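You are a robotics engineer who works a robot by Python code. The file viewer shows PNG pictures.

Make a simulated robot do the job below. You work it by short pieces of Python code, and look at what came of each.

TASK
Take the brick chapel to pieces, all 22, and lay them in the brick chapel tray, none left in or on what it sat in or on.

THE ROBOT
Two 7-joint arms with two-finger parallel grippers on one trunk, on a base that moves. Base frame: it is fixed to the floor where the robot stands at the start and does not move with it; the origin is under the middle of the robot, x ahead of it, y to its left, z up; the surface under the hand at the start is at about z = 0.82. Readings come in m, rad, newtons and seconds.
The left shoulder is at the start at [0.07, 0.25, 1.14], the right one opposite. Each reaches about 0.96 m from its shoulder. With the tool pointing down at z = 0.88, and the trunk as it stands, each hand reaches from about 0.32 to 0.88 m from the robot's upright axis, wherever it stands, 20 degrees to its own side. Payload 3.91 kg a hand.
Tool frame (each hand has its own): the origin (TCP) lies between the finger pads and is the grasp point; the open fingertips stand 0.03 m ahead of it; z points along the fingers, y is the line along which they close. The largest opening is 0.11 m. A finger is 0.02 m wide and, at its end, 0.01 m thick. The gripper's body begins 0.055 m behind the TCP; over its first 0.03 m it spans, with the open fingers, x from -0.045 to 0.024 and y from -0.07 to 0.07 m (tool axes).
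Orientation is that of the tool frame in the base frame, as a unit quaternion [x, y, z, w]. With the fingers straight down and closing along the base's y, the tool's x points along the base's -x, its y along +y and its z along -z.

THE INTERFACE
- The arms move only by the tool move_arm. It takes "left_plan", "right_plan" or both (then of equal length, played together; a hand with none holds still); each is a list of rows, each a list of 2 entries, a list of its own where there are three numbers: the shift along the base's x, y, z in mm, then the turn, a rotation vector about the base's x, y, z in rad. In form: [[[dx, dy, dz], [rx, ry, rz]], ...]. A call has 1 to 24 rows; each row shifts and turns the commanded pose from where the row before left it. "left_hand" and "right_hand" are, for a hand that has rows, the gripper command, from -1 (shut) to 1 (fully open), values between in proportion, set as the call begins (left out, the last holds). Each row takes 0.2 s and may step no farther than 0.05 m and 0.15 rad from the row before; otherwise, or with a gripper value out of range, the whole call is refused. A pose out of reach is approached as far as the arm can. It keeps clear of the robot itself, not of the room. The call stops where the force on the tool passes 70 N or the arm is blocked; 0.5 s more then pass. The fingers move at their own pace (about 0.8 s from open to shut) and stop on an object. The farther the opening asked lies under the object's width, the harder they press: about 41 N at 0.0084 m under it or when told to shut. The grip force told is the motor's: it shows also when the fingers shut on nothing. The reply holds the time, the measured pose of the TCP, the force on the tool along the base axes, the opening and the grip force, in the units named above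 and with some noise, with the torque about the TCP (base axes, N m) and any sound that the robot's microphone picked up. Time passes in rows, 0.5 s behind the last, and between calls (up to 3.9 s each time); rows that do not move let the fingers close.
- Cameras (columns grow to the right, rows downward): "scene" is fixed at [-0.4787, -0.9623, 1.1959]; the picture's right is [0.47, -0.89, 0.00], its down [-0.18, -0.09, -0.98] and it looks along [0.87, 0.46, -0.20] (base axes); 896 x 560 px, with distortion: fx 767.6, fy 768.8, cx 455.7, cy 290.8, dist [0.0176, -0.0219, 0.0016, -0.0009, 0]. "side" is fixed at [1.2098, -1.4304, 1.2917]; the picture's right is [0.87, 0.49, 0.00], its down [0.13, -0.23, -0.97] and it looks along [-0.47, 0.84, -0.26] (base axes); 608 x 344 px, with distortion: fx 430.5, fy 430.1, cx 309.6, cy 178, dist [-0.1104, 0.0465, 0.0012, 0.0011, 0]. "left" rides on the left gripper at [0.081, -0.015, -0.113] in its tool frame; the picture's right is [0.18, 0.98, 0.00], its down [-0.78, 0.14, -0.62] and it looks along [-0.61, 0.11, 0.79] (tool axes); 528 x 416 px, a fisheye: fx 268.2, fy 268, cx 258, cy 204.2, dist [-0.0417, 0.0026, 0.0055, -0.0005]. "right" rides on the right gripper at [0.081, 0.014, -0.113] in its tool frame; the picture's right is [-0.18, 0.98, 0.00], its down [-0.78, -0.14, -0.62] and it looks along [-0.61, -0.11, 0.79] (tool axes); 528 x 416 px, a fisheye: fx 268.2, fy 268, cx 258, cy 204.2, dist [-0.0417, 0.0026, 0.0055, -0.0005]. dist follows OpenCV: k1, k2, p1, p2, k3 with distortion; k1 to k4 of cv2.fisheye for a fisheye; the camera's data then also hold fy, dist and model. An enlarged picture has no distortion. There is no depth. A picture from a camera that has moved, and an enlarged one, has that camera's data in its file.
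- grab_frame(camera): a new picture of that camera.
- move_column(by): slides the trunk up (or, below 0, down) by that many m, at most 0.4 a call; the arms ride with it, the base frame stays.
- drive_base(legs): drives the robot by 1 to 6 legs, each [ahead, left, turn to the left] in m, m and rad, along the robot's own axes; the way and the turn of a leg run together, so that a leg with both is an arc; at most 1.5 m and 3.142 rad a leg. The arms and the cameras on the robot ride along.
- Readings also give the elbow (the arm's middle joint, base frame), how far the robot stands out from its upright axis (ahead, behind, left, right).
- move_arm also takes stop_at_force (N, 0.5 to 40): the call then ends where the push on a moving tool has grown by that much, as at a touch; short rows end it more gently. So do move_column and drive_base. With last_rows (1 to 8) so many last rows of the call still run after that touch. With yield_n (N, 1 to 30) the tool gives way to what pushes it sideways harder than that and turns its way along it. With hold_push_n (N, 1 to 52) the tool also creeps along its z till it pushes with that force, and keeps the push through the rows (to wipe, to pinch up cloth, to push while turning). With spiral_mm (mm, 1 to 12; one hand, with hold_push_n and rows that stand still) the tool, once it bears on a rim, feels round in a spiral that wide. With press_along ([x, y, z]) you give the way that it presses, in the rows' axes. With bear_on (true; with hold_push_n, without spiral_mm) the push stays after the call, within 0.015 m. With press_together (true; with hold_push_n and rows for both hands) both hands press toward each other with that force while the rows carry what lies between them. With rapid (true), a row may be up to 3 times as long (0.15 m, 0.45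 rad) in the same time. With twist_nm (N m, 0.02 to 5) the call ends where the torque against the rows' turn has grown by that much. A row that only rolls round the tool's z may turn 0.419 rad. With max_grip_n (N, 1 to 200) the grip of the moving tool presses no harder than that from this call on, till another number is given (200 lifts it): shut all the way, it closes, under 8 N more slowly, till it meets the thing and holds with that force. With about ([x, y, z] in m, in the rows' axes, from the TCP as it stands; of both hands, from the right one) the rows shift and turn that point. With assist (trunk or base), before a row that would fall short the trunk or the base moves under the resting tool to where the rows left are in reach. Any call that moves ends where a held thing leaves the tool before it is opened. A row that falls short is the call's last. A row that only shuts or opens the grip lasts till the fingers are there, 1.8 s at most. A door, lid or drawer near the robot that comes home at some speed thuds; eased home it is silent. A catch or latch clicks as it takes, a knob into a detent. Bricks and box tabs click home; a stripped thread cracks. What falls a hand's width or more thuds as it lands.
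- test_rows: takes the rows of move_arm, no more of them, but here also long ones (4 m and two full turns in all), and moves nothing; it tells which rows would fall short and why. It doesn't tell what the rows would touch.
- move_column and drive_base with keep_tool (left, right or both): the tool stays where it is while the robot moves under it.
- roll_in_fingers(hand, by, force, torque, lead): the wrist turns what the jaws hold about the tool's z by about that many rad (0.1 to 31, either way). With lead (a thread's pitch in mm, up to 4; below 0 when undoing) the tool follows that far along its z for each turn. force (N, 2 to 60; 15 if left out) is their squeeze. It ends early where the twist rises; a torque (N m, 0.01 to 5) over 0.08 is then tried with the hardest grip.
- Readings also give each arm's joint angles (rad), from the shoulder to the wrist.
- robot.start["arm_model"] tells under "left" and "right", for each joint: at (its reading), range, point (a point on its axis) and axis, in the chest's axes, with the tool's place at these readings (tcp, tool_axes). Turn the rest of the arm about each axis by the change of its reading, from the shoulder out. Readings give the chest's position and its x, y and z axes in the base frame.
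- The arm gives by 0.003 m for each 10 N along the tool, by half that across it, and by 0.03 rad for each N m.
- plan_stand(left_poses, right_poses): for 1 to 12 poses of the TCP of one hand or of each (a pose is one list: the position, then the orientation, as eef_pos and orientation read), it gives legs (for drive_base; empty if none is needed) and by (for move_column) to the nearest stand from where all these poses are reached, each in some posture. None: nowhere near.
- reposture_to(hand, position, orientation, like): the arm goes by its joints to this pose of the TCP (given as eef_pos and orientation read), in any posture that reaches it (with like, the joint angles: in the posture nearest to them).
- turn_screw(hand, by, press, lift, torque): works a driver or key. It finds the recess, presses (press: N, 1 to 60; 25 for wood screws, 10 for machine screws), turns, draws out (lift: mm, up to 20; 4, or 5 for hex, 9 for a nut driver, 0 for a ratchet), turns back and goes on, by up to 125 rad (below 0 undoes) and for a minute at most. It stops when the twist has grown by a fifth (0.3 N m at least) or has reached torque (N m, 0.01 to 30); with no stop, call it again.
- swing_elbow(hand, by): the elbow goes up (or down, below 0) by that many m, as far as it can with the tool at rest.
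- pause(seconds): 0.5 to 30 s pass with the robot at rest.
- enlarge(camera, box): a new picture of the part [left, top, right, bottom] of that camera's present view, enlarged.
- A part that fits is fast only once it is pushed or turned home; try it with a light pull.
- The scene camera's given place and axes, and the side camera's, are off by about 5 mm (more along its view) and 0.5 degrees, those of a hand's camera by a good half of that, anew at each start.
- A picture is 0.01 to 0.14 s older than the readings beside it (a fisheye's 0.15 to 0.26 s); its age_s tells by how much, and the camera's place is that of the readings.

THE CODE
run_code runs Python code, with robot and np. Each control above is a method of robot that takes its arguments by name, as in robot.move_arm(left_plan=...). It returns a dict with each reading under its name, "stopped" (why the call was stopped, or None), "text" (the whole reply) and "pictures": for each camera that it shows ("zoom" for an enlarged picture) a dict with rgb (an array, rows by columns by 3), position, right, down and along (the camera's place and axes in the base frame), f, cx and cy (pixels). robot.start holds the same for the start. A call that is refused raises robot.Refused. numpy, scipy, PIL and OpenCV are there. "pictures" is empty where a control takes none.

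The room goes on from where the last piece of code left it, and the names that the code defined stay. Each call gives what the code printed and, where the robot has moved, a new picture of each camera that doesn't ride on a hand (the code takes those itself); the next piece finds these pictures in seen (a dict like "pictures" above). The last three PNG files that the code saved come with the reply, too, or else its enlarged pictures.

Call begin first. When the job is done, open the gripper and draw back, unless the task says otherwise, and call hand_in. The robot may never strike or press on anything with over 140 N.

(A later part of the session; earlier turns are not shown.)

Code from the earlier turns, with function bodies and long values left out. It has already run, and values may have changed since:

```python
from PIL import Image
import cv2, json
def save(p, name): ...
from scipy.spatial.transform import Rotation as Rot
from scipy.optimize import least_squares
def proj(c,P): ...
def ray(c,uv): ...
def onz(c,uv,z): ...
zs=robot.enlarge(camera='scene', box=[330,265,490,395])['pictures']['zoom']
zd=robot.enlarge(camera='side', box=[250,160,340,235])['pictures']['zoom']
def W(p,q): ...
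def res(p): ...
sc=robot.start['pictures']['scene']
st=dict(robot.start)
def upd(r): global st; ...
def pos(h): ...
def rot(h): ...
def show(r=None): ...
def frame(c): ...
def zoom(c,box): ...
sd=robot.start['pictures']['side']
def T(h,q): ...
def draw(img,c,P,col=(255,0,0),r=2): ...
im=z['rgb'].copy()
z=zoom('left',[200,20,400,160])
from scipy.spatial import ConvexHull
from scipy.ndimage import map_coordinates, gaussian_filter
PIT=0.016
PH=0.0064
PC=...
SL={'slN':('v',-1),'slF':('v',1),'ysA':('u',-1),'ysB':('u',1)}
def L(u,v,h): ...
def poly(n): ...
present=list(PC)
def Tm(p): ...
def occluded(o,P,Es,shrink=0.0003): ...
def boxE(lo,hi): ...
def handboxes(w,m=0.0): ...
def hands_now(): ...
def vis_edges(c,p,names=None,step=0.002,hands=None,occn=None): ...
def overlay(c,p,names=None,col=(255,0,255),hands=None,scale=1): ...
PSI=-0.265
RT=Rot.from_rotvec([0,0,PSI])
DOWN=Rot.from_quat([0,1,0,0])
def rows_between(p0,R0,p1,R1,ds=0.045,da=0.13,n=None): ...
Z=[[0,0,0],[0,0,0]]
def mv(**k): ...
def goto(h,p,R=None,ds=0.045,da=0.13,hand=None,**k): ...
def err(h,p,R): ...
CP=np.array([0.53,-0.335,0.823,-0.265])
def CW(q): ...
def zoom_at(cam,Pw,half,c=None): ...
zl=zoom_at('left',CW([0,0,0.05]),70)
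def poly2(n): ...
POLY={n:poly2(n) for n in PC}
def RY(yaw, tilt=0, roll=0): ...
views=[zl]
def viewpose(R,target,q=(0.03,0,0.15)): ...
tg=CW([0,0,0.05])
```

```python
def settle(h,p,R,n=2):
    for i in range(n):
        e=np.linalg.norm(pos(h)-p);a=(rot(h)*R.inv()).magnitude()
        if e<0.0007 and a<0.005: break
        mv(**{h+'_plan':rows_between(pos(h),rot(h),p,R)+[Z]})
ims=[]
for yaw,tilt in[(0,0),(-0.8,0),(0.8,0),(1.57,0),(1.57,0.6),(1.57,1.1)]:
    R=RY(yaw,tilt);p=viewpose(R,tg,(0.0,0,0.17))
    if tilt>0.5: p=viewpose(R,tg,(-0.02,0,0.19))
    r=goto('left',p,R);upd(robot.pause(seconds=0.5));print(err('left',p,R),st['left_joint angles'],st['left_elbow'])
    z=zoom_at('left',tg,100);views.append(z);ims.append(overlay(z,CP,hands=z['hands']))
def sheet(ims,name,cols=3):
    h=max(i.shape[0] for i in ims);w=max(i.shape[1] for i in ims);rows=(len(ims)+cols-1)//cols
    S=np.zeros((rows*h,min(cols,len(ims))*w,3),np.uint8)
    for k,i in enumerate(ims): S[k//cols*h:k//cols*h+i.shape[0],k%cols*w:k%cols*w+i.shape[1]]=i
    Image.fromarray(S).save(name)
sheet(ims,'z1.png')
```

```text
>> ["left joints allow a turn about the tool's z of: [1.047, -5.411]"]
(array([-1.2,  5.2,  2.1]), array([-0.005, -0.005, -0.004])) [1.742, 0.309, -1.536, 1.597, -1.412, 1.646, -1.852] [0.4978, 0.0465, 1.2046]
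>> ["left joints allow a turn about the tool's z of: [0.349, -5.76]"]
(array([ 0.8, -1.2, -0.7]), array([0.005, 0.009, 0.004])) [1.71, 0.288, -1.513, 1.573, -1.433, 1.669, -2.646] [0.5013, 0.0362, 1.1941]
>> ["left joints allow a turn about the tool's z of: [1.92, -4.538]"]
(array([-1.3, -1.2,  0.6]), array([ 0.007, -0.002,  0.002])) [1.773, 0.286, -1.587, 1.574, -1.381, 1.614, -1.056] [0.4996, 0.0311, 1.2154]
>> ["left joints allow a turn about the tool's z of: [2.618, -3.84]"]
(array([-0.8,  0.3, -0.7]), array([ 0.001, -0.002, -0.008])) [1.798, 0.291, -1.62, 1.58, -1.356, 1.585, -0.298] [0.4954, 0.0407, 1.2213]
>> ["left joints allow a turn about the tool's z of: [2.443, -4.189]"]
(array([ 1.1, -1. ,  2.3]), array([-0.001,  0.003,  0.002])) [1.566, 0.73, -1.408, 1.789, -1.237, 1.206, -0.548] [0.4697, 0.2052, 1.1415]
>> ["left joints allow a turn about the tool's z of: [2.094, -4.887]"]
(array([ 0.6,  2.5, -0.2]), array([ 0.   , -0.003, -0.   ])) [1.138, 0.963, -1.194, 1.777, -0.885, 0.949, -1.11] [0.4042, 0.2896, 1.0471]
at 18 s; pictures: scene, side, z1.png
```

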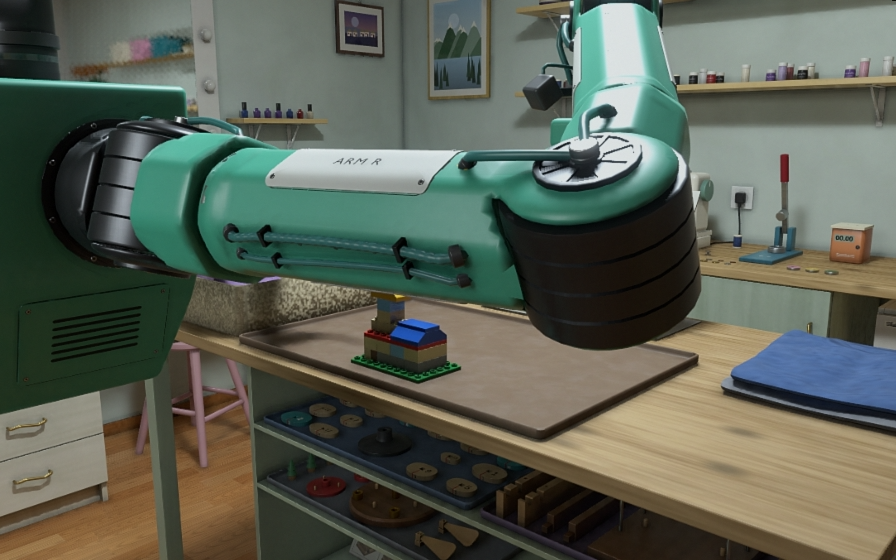

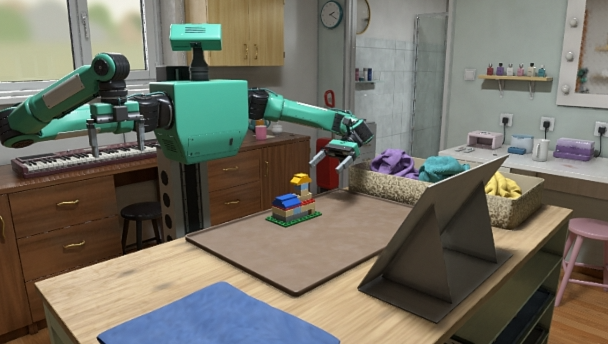

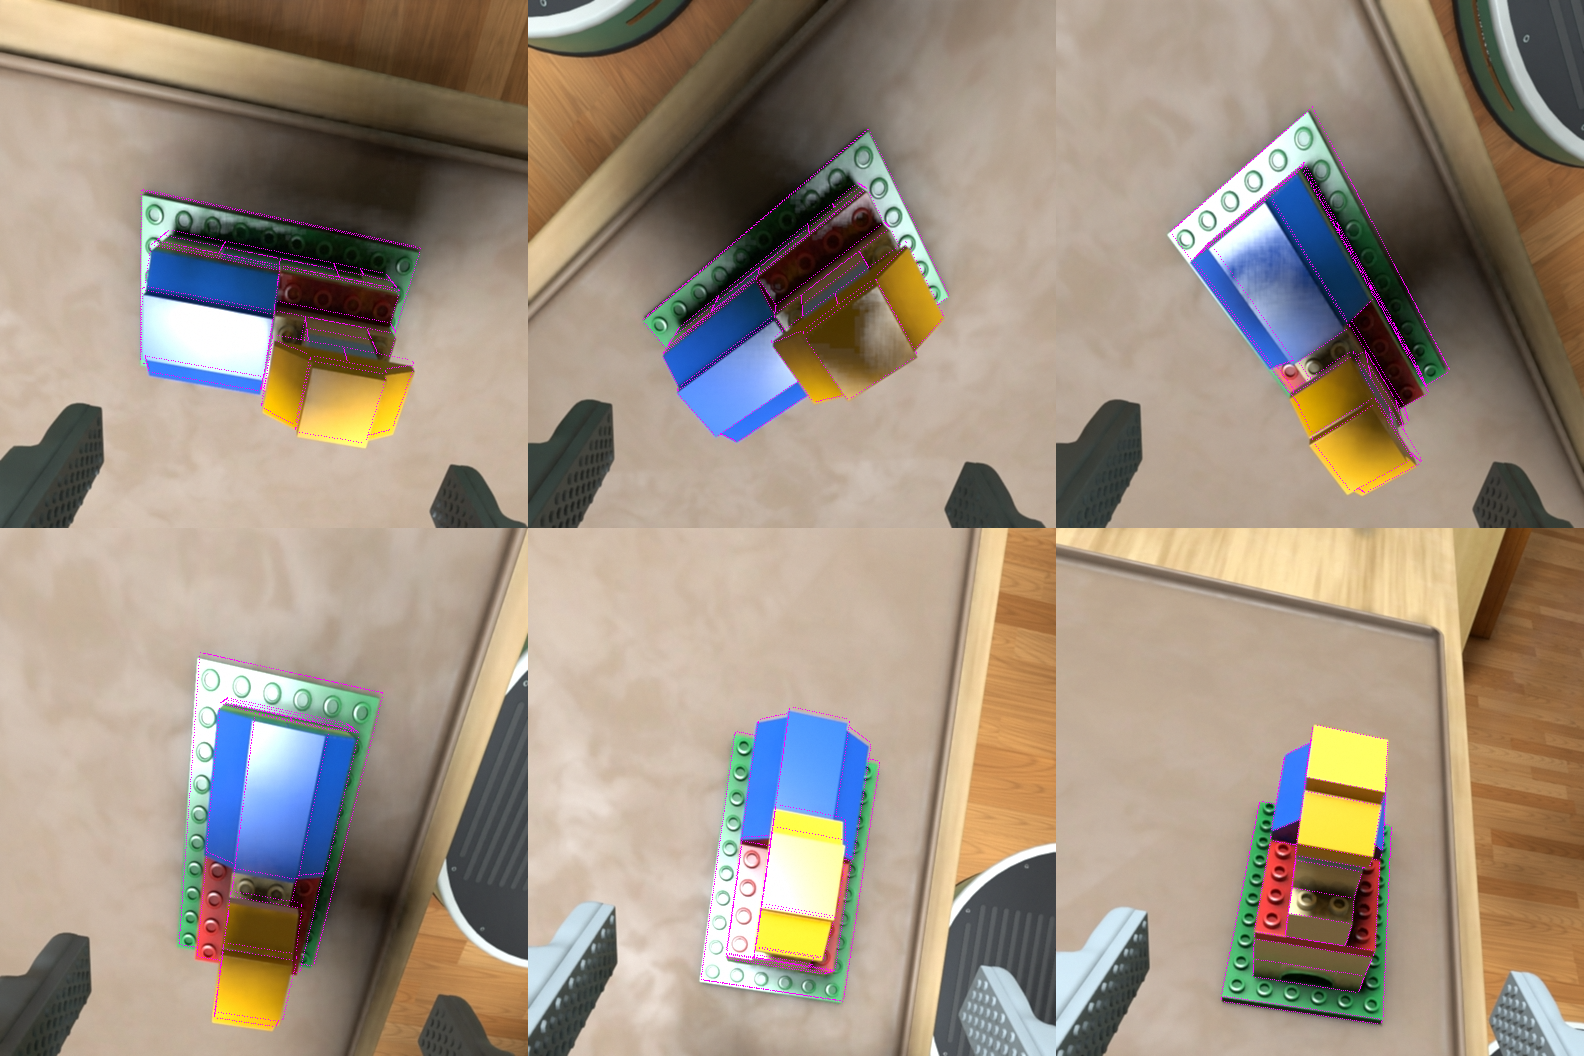

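```python
def mv(**k):
    r=upd(robot.move_arm(**k))
    if r.get('stopped'): print('STOPPED:',r['stopped'])
    extra=[l for l in r['text'].split('\n') if not l.startswith(('time_s','left_','right_','trunk travel','robot x','stands out','chest ','left joints allow','right joints allow'))]
    if extra: print('>>',extra)
    return r
ims=[]
for yaw,tilt in[(0,0),(0.8,0),(-0.8,0),(-1.57,0),(-1.57,0.6),(-1.57,1.1)]:
    R=RY(yaw,tilt);p=viewpose(R,tg,(0.0,0,0.17))
    if tilt>0.5: p=viewpose(R,tg,(-0.02,0,0.19))
    t=robot.test_rows(right_plan=rows_between(pos('right'),rot('right'),p,R,n=6))['text']
    if 'every row' not in t: print(t);continue
    r=goto('right',p,R);upd(robot.pause(seconds=0.5));print(err('right',p,R),st['right_joint angles'],st['right_elbow'])
    z=zoom_at('right',tg,100);views.append(z);ims.append(overlay(z,CP,hands=z['hands']))
sheet(ims,'z1.png');show()
```

```text
(array([-0.4,  5. ,  1.6]), array([ 0.002,  0.002, -0.002])) [1.641, 0.3, -1.417, 1.599, -1.499, 1.74, -1.822] [0.3226, -0.6373, 1.1725]
(array([-2.6, -3.6,  0.7]), array([-0.004, -0.001, -0.005])) [1.628, 0.314, -1.401, 1.609, -1.517, 1.758, -2.628] [0.3234, -0.6426, 1.1667]
(array([-0.7,  1. , -2.2]), array([-0.001, -0.002,  0.002])) [1.644, 0.311, -1.435, 1.602, -1.503, 1.724, -1.037] [0.3201, -0.6418, 1.1772]
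(array([ 0.7, -3.3,  0.5]), array([-0.001,  0.002,  0.003])) [1.656, 0.312, -1.447, 1.595, -1.489, 1.719, -0.278] [0.3205, -0.6387, 1.1782]
(array([1.3, 2.2, 0.1]), array([-0.008, -0.007, -0.003])) [1.396, 0.723, -1.192, 1.815, -1.361, 1.326, -0.504] [0.2109, -0.7638, 1.0959]
(array([-0.1,  0.4,  1.2]), array([0.003, 0.008, 0.   ])) [0.981, 0.935, -0.984, 1.782, -0.99, 1.033, -1.037] [0.1024, -0.7989, 1.0134]
left p [ 0.572  -0.1771  0.9758] F [-0.3, -0.7, 1.1] T [0.0, 0.02, 0.0] w 0.11 g 0.0
right p [ 0.4881 -0.4893  0.9782] F [-0.9, -0.1, 1.5] T [0.0, 0.01, -0.02] w 0.1098 g 0.1
at 35 s; pictures: scene, side, z1.png
```

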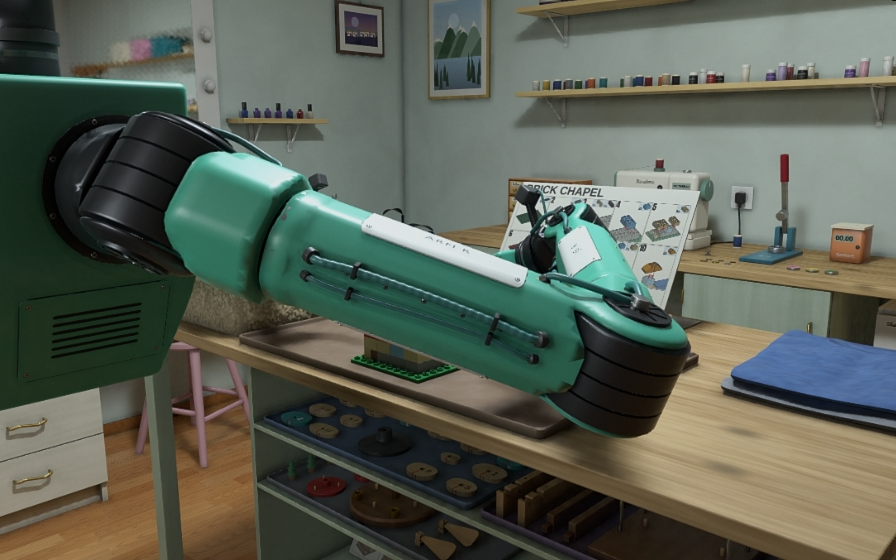

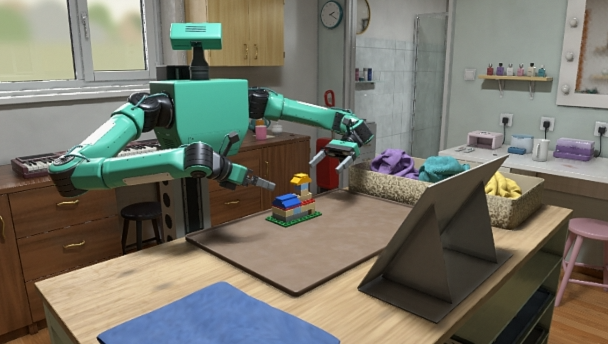

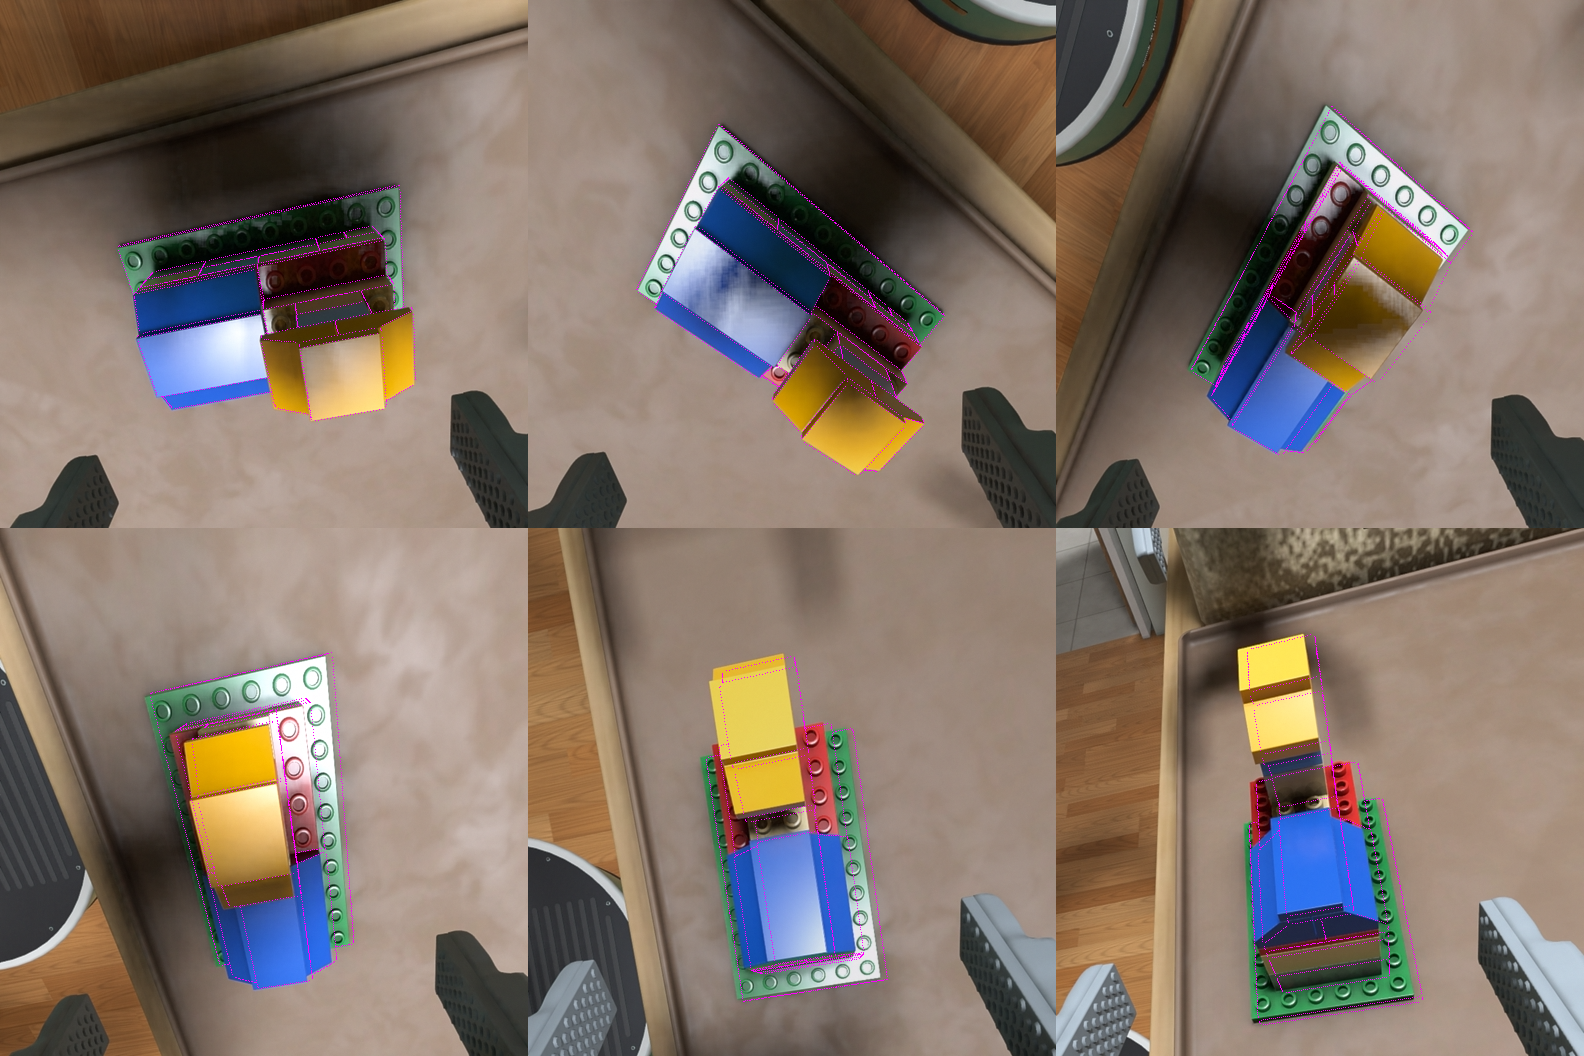

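```python
def corr(c,d):
    if d is None: return c
    c2=dict(c);M=np.array([c['right'],c['down'],c['along']],float).T
    U,_,Vt=np.linalg.svd(M);M=U@Vt
    c2['position']=np.array(c['position'])+M@d[:3]
    M2=M@Rot.from_rotvec(d[3:6]).as_matrix()
    c2['right'],c2['down'],c2['along']=M2.T;return c2
def match(c,p,names,rng,occn=None):
    if '_g' not in c: c['_g']=np.stack([gaussian_filter(np.sqrt(c['rgb'][...,k].astype(float)+8),1.0) for k in range(3)])
    G=c['_g'];t,R=Tm(p)
    P,D=vis_edges(c,p,names,0.002,c.get('hands'),occn)
    q=proj(c,t+R.apply(P));d=proj(c,t+R.apply(P+D*0.001))-q;ln=np.linalg.norm(d,axis=1);d/=ln[:,None]+1e-9
    n=np.stack([-d[:,1],d[:,0]],1);H,Wd=G.shape[1:]
    ok=(q[:,0]>rng+3)&(q[:,0]<Wd-rng-4)&(q[:,1]>rng+3)&(q[:,1]<H-rng-4)&(ln>0.35*np.median(ln))
    P,q,d,n=P[ok],q[ok],d[ok],n[ok]
    s=np.arange(-rng-1,rng+1.01,0.5);prof=0
    for a in(-2,0,2):
        X=q[:,None,:]+a*d[:,None,:]+s[None,:,None]*n[:,None,:]
        prof=prof+np.stack([map_coordinates(G[k],[X[...,1],X[...,0]],order=1) for k in range(3)],-1)/3
    g=np.linalg.norm(prof[:,2:]-prof[:,:-2],axis=-1);s=s[1:-1]
    pk=np.zeros_like(g);pk[:,1:-1]=np.where((g[:,1:-1]>=g[:,2:])&(g[:,1:-1]>=g[:,:-2]),g[:,1:-1],0)
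    sc_=np.minimum(pk,1.0)*np.exp(-0.5*(s/(rng*0.8))**2);i=sc_.argmax(1);k=np.arange(len(i));gm=pk[k,i]
    i=np.clip(i,1,len(s)-2);a,b,cc=g[k,i-1],g[k,i],g[k,i+1];off=s[i]+0.5*0.5*(a-cc)/np.minimum(a-2*b+cc,-1e-6)
    ok=gm>0.15
    return P[ok],(q+off[:,None]*n)[ok],n[ok],np.sqrt(np.minimum(gm[ok],1.0))
def eres(c,p,m):
    t,R=Tm(p);return ((proj(c,t+R.apply(m[0]))-m[1])*m[2]).sum(1)*m[3]
def fitpose(cs,p0,free=(0,1,2,3),names=None,rngs=(12,8,5,3,3),occn=None):
    p=np.array(p0,float);free=list(free)
    for rng in rngs:
        ms=[match(c,p,names,rng,occn) for c in cs]
        def f(x):
            pp=p.copy();pp[free]=x;return np.concatenate([eres(c,pp,m) for c,m in zip(cs,ms)])
        o=least_squares(f,p[free],loss='cauchy',f_scale=rng/4,x_scale=np.array([.001,.001,.001,.01,.01,.01])[free]);p[free]=o.x
    return p,np.median(np.abs(o.fun)),len(o.fun)
PV=[]
for v in views:
    p,e,n=fitpose([v],list(CP)+[0,0],free=range(6),rngs=(14,10,8,5,3,3));PV.append(p);print(v['cam'],np.round(p,4),round(e,2),n)
MS=[match(v,p,None,3) for v,p in zip(views,PV)]
def f(x):
    return np.concatenate([eres(corr(v,x[4:10] if v['cam']=='left' else x[10:16]),x[:4],m) for v,m in zip(views,MS)]+[x[4:7]/0.003*2,x[7:10]/0.005*2,x[10:13]/0.003*2,x[13:16]/0.005*2])
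o=least_squares(f,np.r_[CP,np.zeros(12)],loss='soft_l1',x_scale=0.002);print(np.round(o.x,4),np.median(np.abs(o.fun)))
CAL={'left':o.x[4:10],'right':o.x[10:16]};CP=o.x[:4].copy()
for v in views:
    p,e,n=fitpose([corr(v,CAL[v['cam']])],CP,rngs=(6,4,3));print(v['cam'],np.round((p-CP)*1000,1),round(e,2))
```

```text
left [ 0.5305 -0.337   0.8215 -0.27   -0.0051  0.0027] 0.33 1196
left [ 0.5322 -0.3352  0.8231 -0.2696 -0.0049  0.0022] 0.34 983
left [ 0.5304 -0.3358  0.8216 -0.2689 -0.0011  0.0054] 0.39 874
left [ 5.328e-01 -3.358e-01  8.218e-01 -2.673e-01 -7.500e-03  2.000e-04] 0.37 1212
left [ 0.5319 -0.333   0.8223 -0.2673 -0.0059 -0.0049] 0.25 886
left [ 0.5313 -0.3339  0.8215 -0.2645 -0.0017 -0.0032] 0.27 906
left [ 0.53   -0.3346  0.8227 -0.2651  0.0056 -0.0014] 0.4 825
right [ 0.5304 -0.3359  0.8225 -0.2662 -0.0011 -0.0029] 0.34 897
right [ 0.5305 -0.3346  0.8208 -0.2651  0.      0.    ] 0.37 988
right [ 5.274e-01 -3.354e-01  8.213e-01 -2.612e-01 -1.200e-03 -3.000e-04] 0.36 1102
right [ 5.266e-01 -3.351e-01  8.219e-01 -2.615e-01 -3.200e-03 -6.000e-04] 0.31 957
right [ 0.5266 -0.3321  0.8215 -0.2652 -0.0064 -0.0026] 0.24 1011
right [ 0.5263 -0.3324  0.8229 -0.2639 -0.0107 -0.0045] 0.4 1030
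[ 5.293e-01 -3.341e-01  8.253e-01 -2.709e-01  8.000e-04 -1.600e-03
 -3.800e-03 -3.800e-03  1.700e-03  6.600e-03  1.100e-03  2.000e-03
 -2.500e-03  4.500e-03  5.000e-04  1.080e-02] 1.23474326575859
left [ 0.1  0.1 -1.1 -3.5] 0.34
left [ 0.8  1.4 -0.1 -3.3] 0.33
left [ 1.4  1.5 -1.4 -2.3] 0.4
left [ 0.5 -1.5 -0.8 -1.3] 0.38
left [ 0.3 -0.9 -0.2 -1.2] 0.27
left [ 0.2 -0.  -0.2 -0.4] 0.3
left [-0.6  0.9  1.8 -1.3] 0.42
right [ 0.9  0.7 -0.1 -5.7] 0.39
right [-0.9  1.2 -1.  -5. ] 0.51
right [-0.1  0.4 -1.5  1.1] 0.51
right [-0.  -0.6 -0.4  1.9] 0.5
right [-0.7  0.8 -0.7 -3.8] 0.31
right [-1.1 -0.4 -0.2 -3.8] 0.49
at 35 s; pictures: none, as the robot has not moved
```

```python
np.set_printoptions(suppress=True,linewidth=160)
def TW(a,l,z): # table frame, origin at the chapel's first middle, z over tray floor
    return np.array([0.5293,-0.3341,0])+RT.apply([a,l,0])+[0,0,Z0+z]
Z0=0.823
def still(n=3,**k):
    return mv(left_plan=[Z]*n,right_plan=[Z]*n,**k)
R=RY(0)
goto('right',TW(0.02,-0.2,0.15),R,hand=-0.3)
goto('right',TW(0.02,-0.2,0.045),R);settle('right',TW(0.02,-0.2,0.045),R)
A=[]
for i in range(6):
    upd(robot.pause(seconds=0.5));A.append(np.r_[pos('right')*1000,(rot('right')*R.inv()).as_rotvec()*1000,st['right_mean force'],st['right_wrist_torque']])
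print(np.round(A,2))
r=mv(right_plan=[[[0,0,-1],[0,0,0]]]*24,stop_at_force=3);show()
r=upd(robot.pause(seconds=1));print(pos('right'),st['right_mean force'])
```

```text
[[ 495.2  -532.6   866.7     5.16   -6.74    0.16   -0.23    0.18   -0.36    0.     -0.02    0.  ]
 [ 495.2  -532.7   866.7     5.16   -6.74    0.16   -0.24   -0.2     0.11    0.01    0.02    0.04]
 [ 495.2  -532.7   866.7     5.16   -6.74    0.16   -0.56    0.2    -0.15   -0.01   -0.02   -0.02]
 [ 495.2  -532.7   866.8     5.16   -6.74    0.16    0.02    0.07   -0.08    0.04    0.01    0.  ]
 [ 495.2  -532.6   866.7     5.16   -6.74    0.16    0.06    0.33   -0.01   -0.01   -0.02   -0.03]
 [ 495.2  -532.6   866.7     5.16   -6.74    0.16   -0.15   -0.29    0.07    0.01    0.     -0.04]]
STOPPED: stopped in row 16 (right hand): the force on the tool changed by as much as was asked; the commanded pose now lies on the row's line, as far along as the tool got
>> ["stopped in row 16 (right hand): the force on the tool changed by as much as was asked; the commanded pose now lies on the row's line, as far along as the tool got"]
left p [ 0.572  -0.1768  0.9757] F [0.0, 0.8, 0.9] T [0.0, -0.03, -0.03] w 0.11 g 0.1
right p [ 0.4957 -0.5336  0.855 ] F [-0.8, 0.0, -0.1] T [0.01, -0.02, -0.02] w 0.0384 g 0.1
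[ 0.4957 -0.5337  0.855 ] [0.06, 0.28, 0.28]
at 49 s; pictures: scene, side
```

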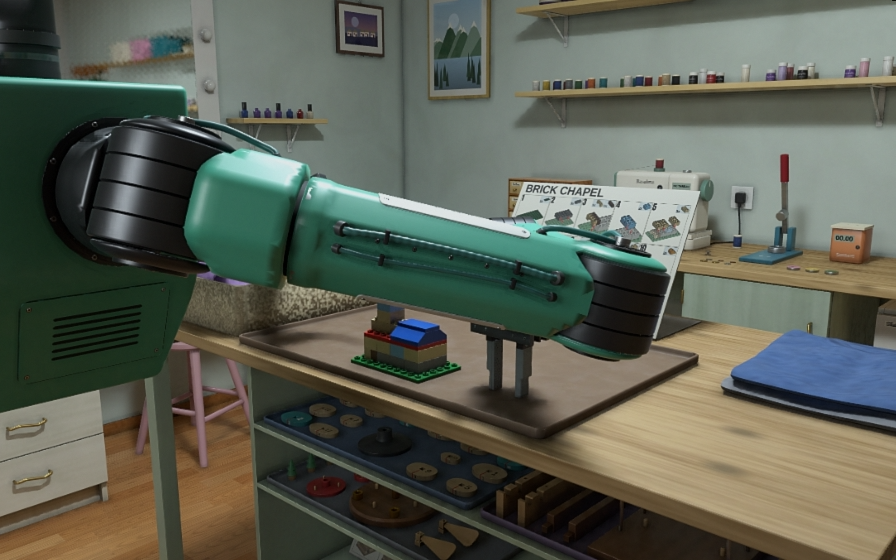

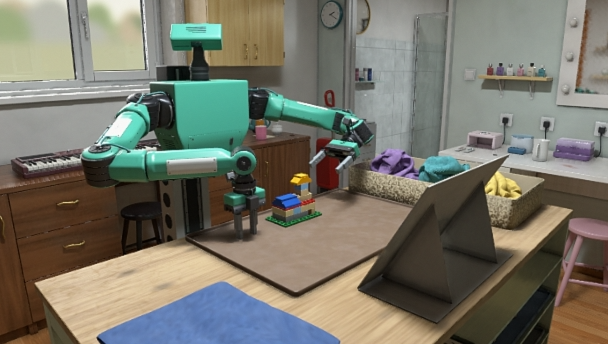

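```python
Z0=0.825;CP[2]=Z0
def toT(P): return RT.inv().apply(np.array(P)-np.array([0.5293,-0.3341,Z0]))
goto('right',TW(0.02,-0.2,0.2),RY(0))
# calibrate the fixed cameras' turn on the chapel
zs['cam']='scene';zd['cam']='side'
for z,p0 in((zs,[0.5526,-0.3265,0.8253,-0.2646,0,0]),(zd,[0.5341,-0.3221,0.8146,-0.276,0,0])):
    p,e,n=fitpose([z],p0,free=range(6),rngs=(14,10,6,4,3));m=match(z,p,None,3)
    o=least_squares(lambda d:np.r_[eres(corr(z,d),CP,m),d[:3]/0.005*3,d[3:]/0.009*3],np.zeros(6),loss='soft_l1',x_scale=0.002)
    CAL[z['cam']]=o.x;print(z['cam'],np.round(p,4),e,np.round(o.x,4),np.median(np.abs(o.fun)))
SC=corr(sc,CAL['scene']);SD=corr(sd,CAL['side'])
def tri(obs):
    A=np.zeros((3,3));b=np.zeros(3)
    for c,uv in obs:
        d=ray(c,uv);M=np.eye(3)-np.outer(d,d);A+=M;b+=M@np.array(c['position'])
    return np.linalg.solve(A,b)
print('basket near corner top',toT(tri([(SC,(238,287)),(SD,(350,166))])))
print('basket bottom',toT(onz(SC,(238,335),0.82)),toT(onz(SC,(458,289),0.82)))
for uv in [(240,338),(541,432),(698,355),(440,296)]: print('tray',np.round(toT(onz(SC,uv,0.833)),3))
for uv in [(186,238),(297,292),(340,189)]: print('tray sd',np.round(toT(onz(SD,uv,0.833)),3))
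for uv in [(481,307),(657,341)]: print('sheet',np.round(toT(onz(SC,uv,0.82)),3))
print('sheet top',toT(tri([(SC,(699,191)),(SD,(432,187))])))
print('elbow',toT(st['left_elbow']),toT(st['right_elbow']),toT(st['chest position']))
R=RY(np.pi/2,np.pi/2);p=CW(L(-2,3,0)+[0,0,0.115])
print(robot.test_rows(left_plan=rows_between(pos('left'),rot('left'),p,R,n=6))['text'])
```

```text
scene [ 0.5433 -0.332   0.8294 -0.276   0.0017 -0.0044] 0.48462027181767886 [ 0.0005  0.0014 -0.0113 -0.0045 -0.0041  0.0004] 0.49238891097192833
side [ 0.5367 -0.3279  0.8169 -0.2712 -0.0072 -0.0032] 0.45350190886724384 [-0.007   0.0009 -0.0043  0.006  -0.0021 -0.0025] 0.4661110106625528
basket near corner top [-0.07528017  0.36822399  0.09368354]
basket bottom [-0.06846711  0.38899837 -0.005     ] [ 0.53295055  0.37892096 -0.005     ]
tray [-0.103  0.324  0.008]
tray [-0.09  -0.342  0.008]
tray [ 0.358 -0.33   0.008]
tray [0.401 0.312 0.008]
tray sd [-0.073 -0.343  0.008]
tray sd [ 0.356 -0.329  0.008]
tray sd [-0.092  0.332  0.008]
sheet [ 0.423  0.207 -0.005]
sheet [ 0.433 -0.215 -0.005]
sheet top [ 0.58145571 -0.20724989  0.25955305]
elbow [-0.28482208  0.56958525  0.2243    ] [-0.19157332 -0.49526323  0.3045    ] [-0.5716465   0.00225935  0.3134    ]
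every row is in reach
at 51 s; pictures: scene, side
```

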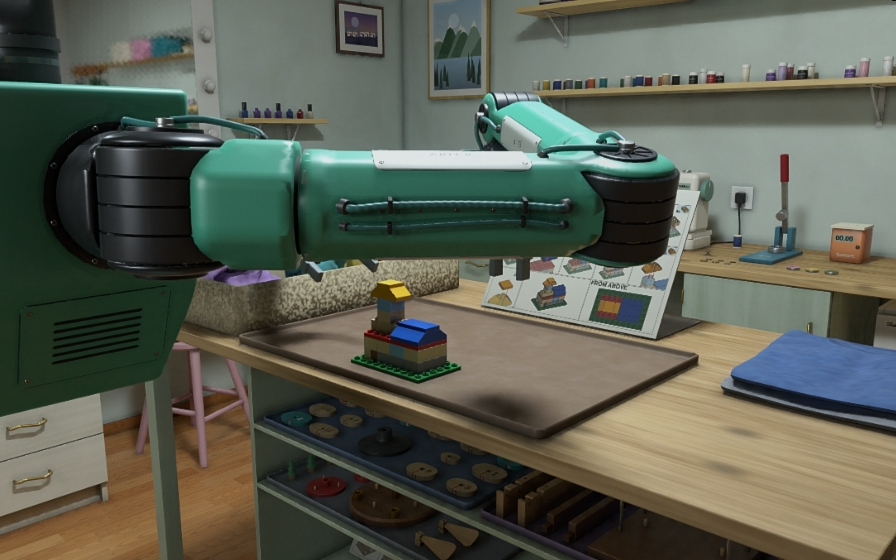

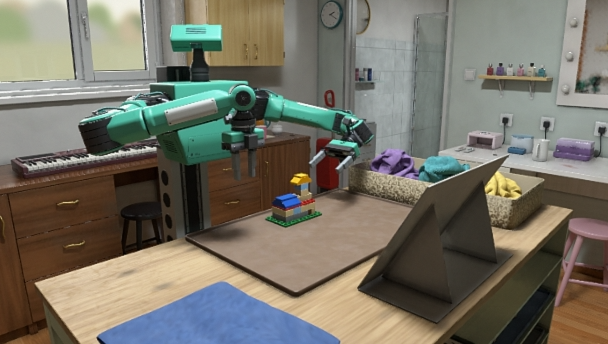

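```python
def clear(h='left'):
    e=toT(st[h+'_elbow']);w=toT(T(h,[0,0,-0.19]));S=e+np.linspace(0,1,40)[:,None]*(w-e)
    lo=np.array([-0.085,0.36,-0.1]);hi=np.array([0.56,0.8,0.11])
    d=np.linalg.norm(np.maximum(np.maximum(lo-S,S-hi),0),axis=1).min()
    return 'elbow',np.round(e,3),'wrist',np.round(w,3),'basket',round(d,3)
r=upd(robot.move_column(by=0.12,keep_tool='both'));print(r['stopped'],clear())
r=upd(robot.swing_elbow(hand='left',by=0.06));print(r['stopped'],clear(),st['left_joint angles'])
RL=RY(np.pi/2,np.radians(80));
p=CW(L(-1.5,3,0)+[0,0,0.15])
goto('left',p,RL,hand=0.2);print(clear(),st['left_joint angles'],err('left',p,RL))
show()
save(zoom('side',[250,120,400,240]),'z1.png');save(frame('left'),'l.png')
```

```text
None ('elbow', array([-0.291,  0.557,  0.293]), 'wrist', array([-0.   ,  0.332,  0.237]), 'basket', np.float64(0.129))
None ('elbow', array([-0.27 ,  0.562,  0.355]), 'wrist', array([-0.   ,  0.332,  0.237]), 'basket', np.float64(0.13)) [1.239, 0.934, -1.634, 1.667, -0.606, 0.75, -1.527]
('elbow', array([-0.262,  0.532,  0.291]), 'wrist', array([0.004, 0.29 , 0.185]), 'basket', np.float64(0.097)) [1.033, 0.819, -1.452, 1.597, -0.358, 0.757, -1.772] (array([ 2. , -1.6,  1.6]), array([ 0.001,  0.001, -0.003]))
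left p [ 0.5591 -0.2355  0.9766] F [-0.2, -0.7, 0.1] T [-0.02, -0.02, -0.04] w 0.0657 g 0.1
right p [ 0.495  -0.5337  1.0234] F [1.1, -0.1, -0.2] T [0.0, -0.01, 0.04] w 0.0384 g 0.0
at 56 s; pictures: scene, side, z1.png, l.png
```

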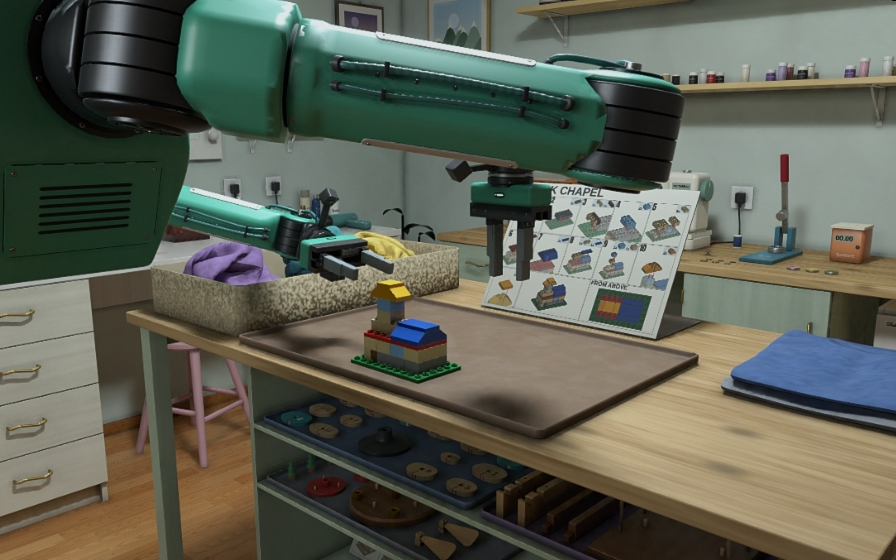

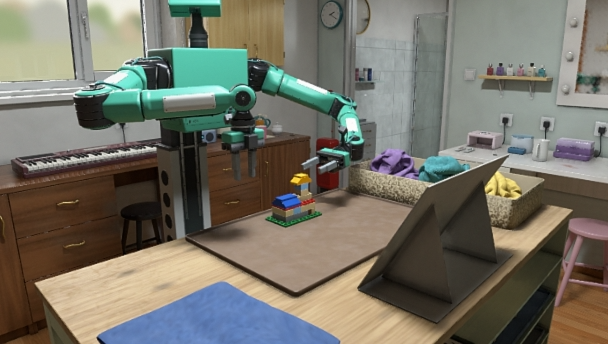

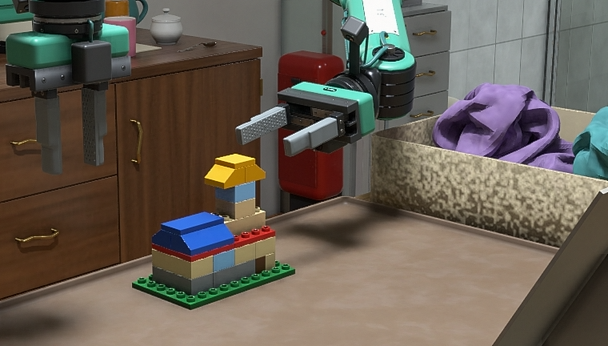

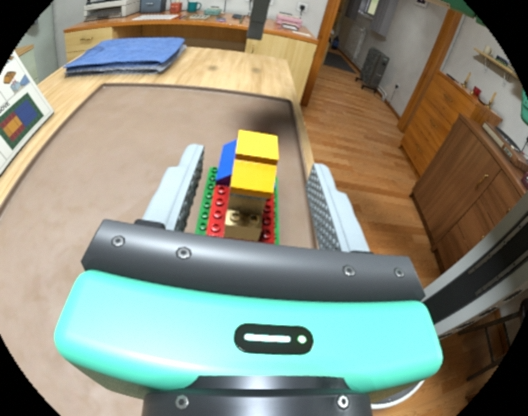

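```python
def fine(h,p,R,tol=0.0006,atol=0.006,n=4):
    for i in range(n):
        dp=p-pos(h);rv=(R*rot(h).inv()).as_rotvec()
        if np.linalg.norm(dp)<tol and np.linalg.norm(rv)<atol: break
        if np.linalg.norm(rv)<atol: rv=rv*0
        g=1.0 if i<2 else 0.7
        mv(**{h+'_plan':rows_between(np.zeros(3),Rot.identity(),dp*g,Rot.from_rotvec(rv*g),0.02,0.05)+[Z]})
    return err(h,p,R)
def CR(yaw,tilt=0,roll=0): return Tm(CP)[1]*RT.inv()*RY(yaw,tilt,roll)
def CL(u,v,z): return CW(L(u,v,0)+[0,0,z])
def toC(P): t,R=Tm(CP);q=R.inv().apply(np.array(P)-t);return np.round([5-q[1]/PIT,3+q[0]/PIT,q[2]*1000],2)
def grip(h,val,n=5,**k): return mv(**{h+'_plan':[Z]*n,h+'_hand':val},**k)
def opening(w): return float(np.clip(w/0.055-1,-1,1))
def force(h): 
    upd(robot.pause(seconds=0.5));return RT.inv().apply(st[h+'_mean force']).round(1)
def look(name='z1.png',half=0.11,c=None,ov=False):
    c=CL(4.5,3,0.06) if c is None else c;ims=[]
    for cam,C in(('scene',SC),('side',SD)):
        q=proj(C,c)[0];d=np.linalg.norm(c-C['position']);hh=half/d*C['f']
        z=corr(zoom(cam,[q[0]-hh*1.6,q[1]-hh,q[0]+hh*1.6,q[1]+hh]),CAL[cam]);im=overlay(z,CP,hands=hands_now()) if ov else z['rgb']
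        ims.append(cv2.resize(im,(896,563),interpolation=cv2.INTER_CUBIC))
    sheet(ims,name,2)
RL=CR(np.pi/2,np.radians(80))
goto('left',CL(-1.5,3,0.120),RL);print(fine('left',CL(-1.5,3,0.120),RL,tol=0.001))
goto('left',CL(2.5,3,0.114),RL,ds=0.015,stop_at_force=4);print(fine('left',CL(2.5,3,0.114),RL),clear())
z=corr(zoom_at('left',CL(3,3,0.11),110),CAL['left']);Image.fromarray(overlay(z,CP,hands=z['hands'])).save('l.png')
print(fitpose([z],CP,free=(0,1,3),rngs=(6,4,3)),CP)
look()
```

```text
(array([-0.8, -0.1,  0.8]), array([0.001, 0.001, 0.003]))
(array([-0.1, -0.5,  0.1]), array([-0.005, -0.002,  0.001])) ('elbow', array([-0.241,  0.491,  0.258]), 'wrist', array([0.001, 0.227, 0.146]), 'basket', np.float64(0.086))
(array([ 0.52886572, -0.33582143,  0.825     , -0.266414  ]), np.float64(0.5965736288453664), 159) [ 0.5292571  -0.3341319   0.825      -0.27086716]
at 64 s; pictures: scene, side, l.png, z1.png
```

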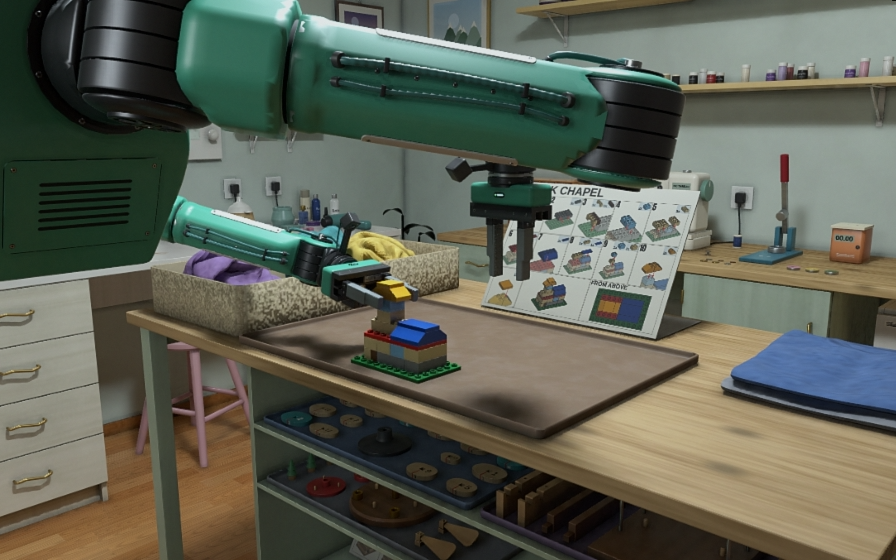

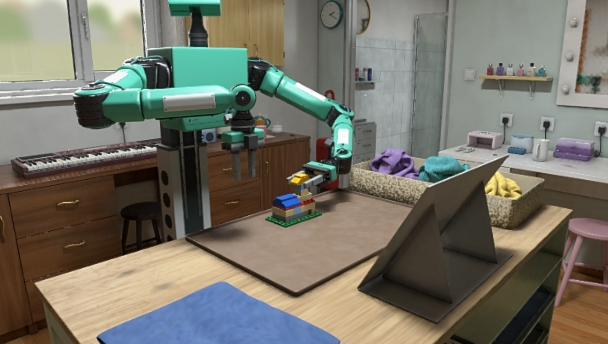

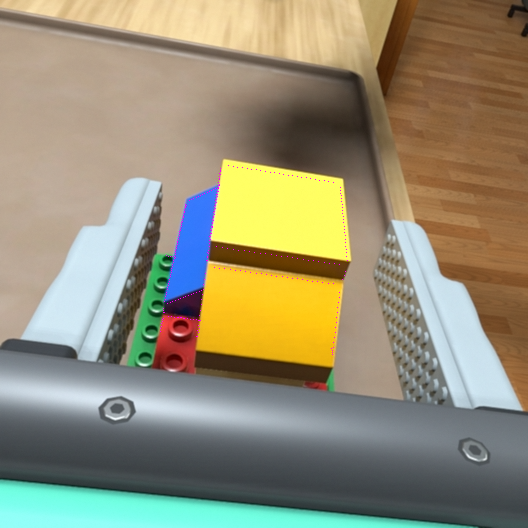

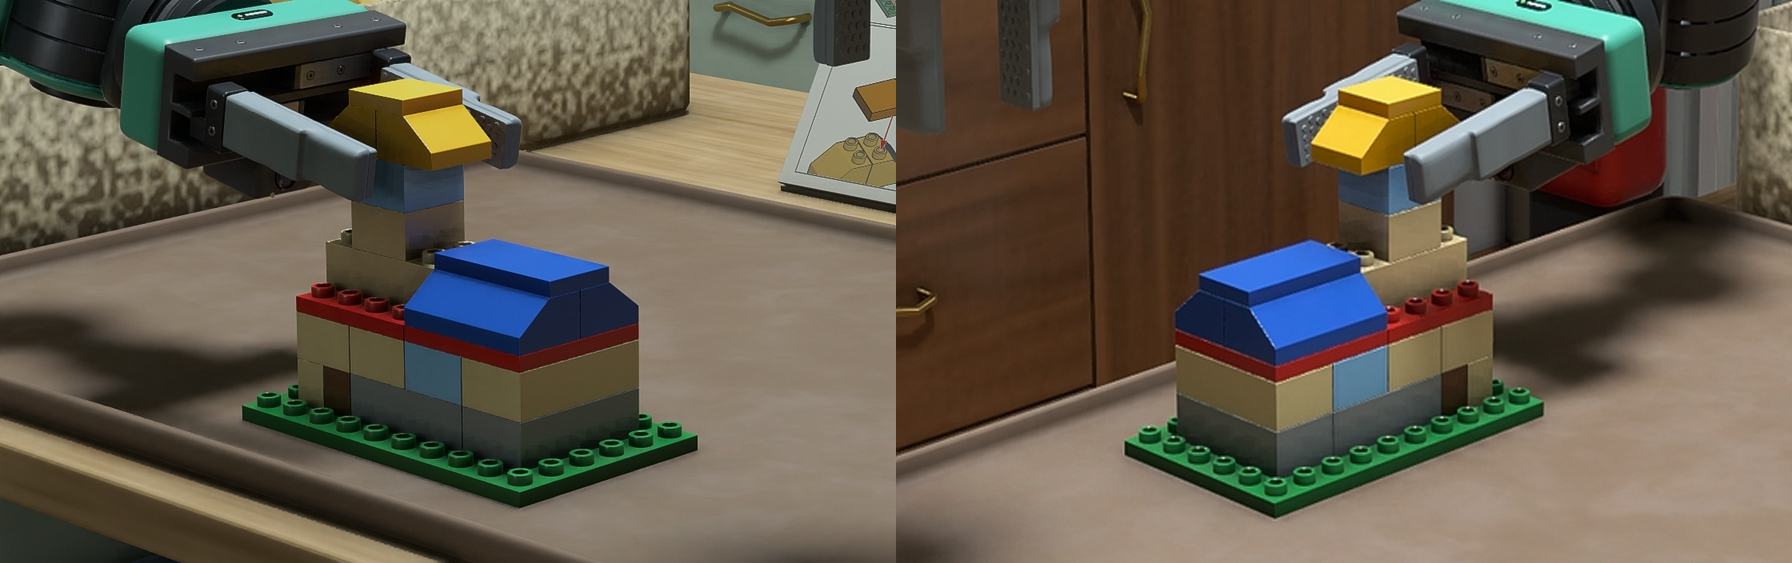

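```python
RR=CR(0)
print(robot.test_rows(right_plan=rows_between(pos('right'),rot('right'),CL(3,3,0.20),RR,n=4)+[[[0,0,-41],[0,0,0]]])['text'])
goto('right',CL(3,3,0.20),RR,hand=opening(0.040))
print(fine('right',CL(3,3,0.175),RR,tol=0.001),err('left',CL(2.5,3,0.114),RL))
grip('left',opening(0.038));r=grip('left',-1);show();print(force('left'))
z=corr(zoom_at('right',CL(3,3,0.13),100),CAL['right']);Image.fromarray(overlay(z,CP,hands=z['hands'])).save('l.png')
print(fitpose([z],CP,free=(0,1,3),rngs=(6,4,3)),CP)
look()
```

```text
every row is in reach
(array([ 0.2, -0.8,  1.2]), array([ 0.002,  0.002, -0.002])) (array([-0.2,  0.5,  0.2]), array([-0.008, -0.001,  0.002]))
left p [ 0.5382 -0.294   0.94  ] F [1.5, 0.4, 0.9] T [0.0, 0.03, 0.04] w 0.0313 g 40.7
right p [ 0.5378 -0.3041  1.0012] F [-0.5, 0.6, -0.2] T [-0.01, 0.03, 0.0] w 0.0395 g 0.0
[ 0.7 -0.3  1.2]
(array([ 0.52923138, -0.33367402,  0.825     , -0.27472147]), np.float64(0.7683160020307725), 647) [ 0.5292571  -0.3341319   0.825      -0.27086716]
at 73 s; pictures: scene, side, l.png, z1.png
```

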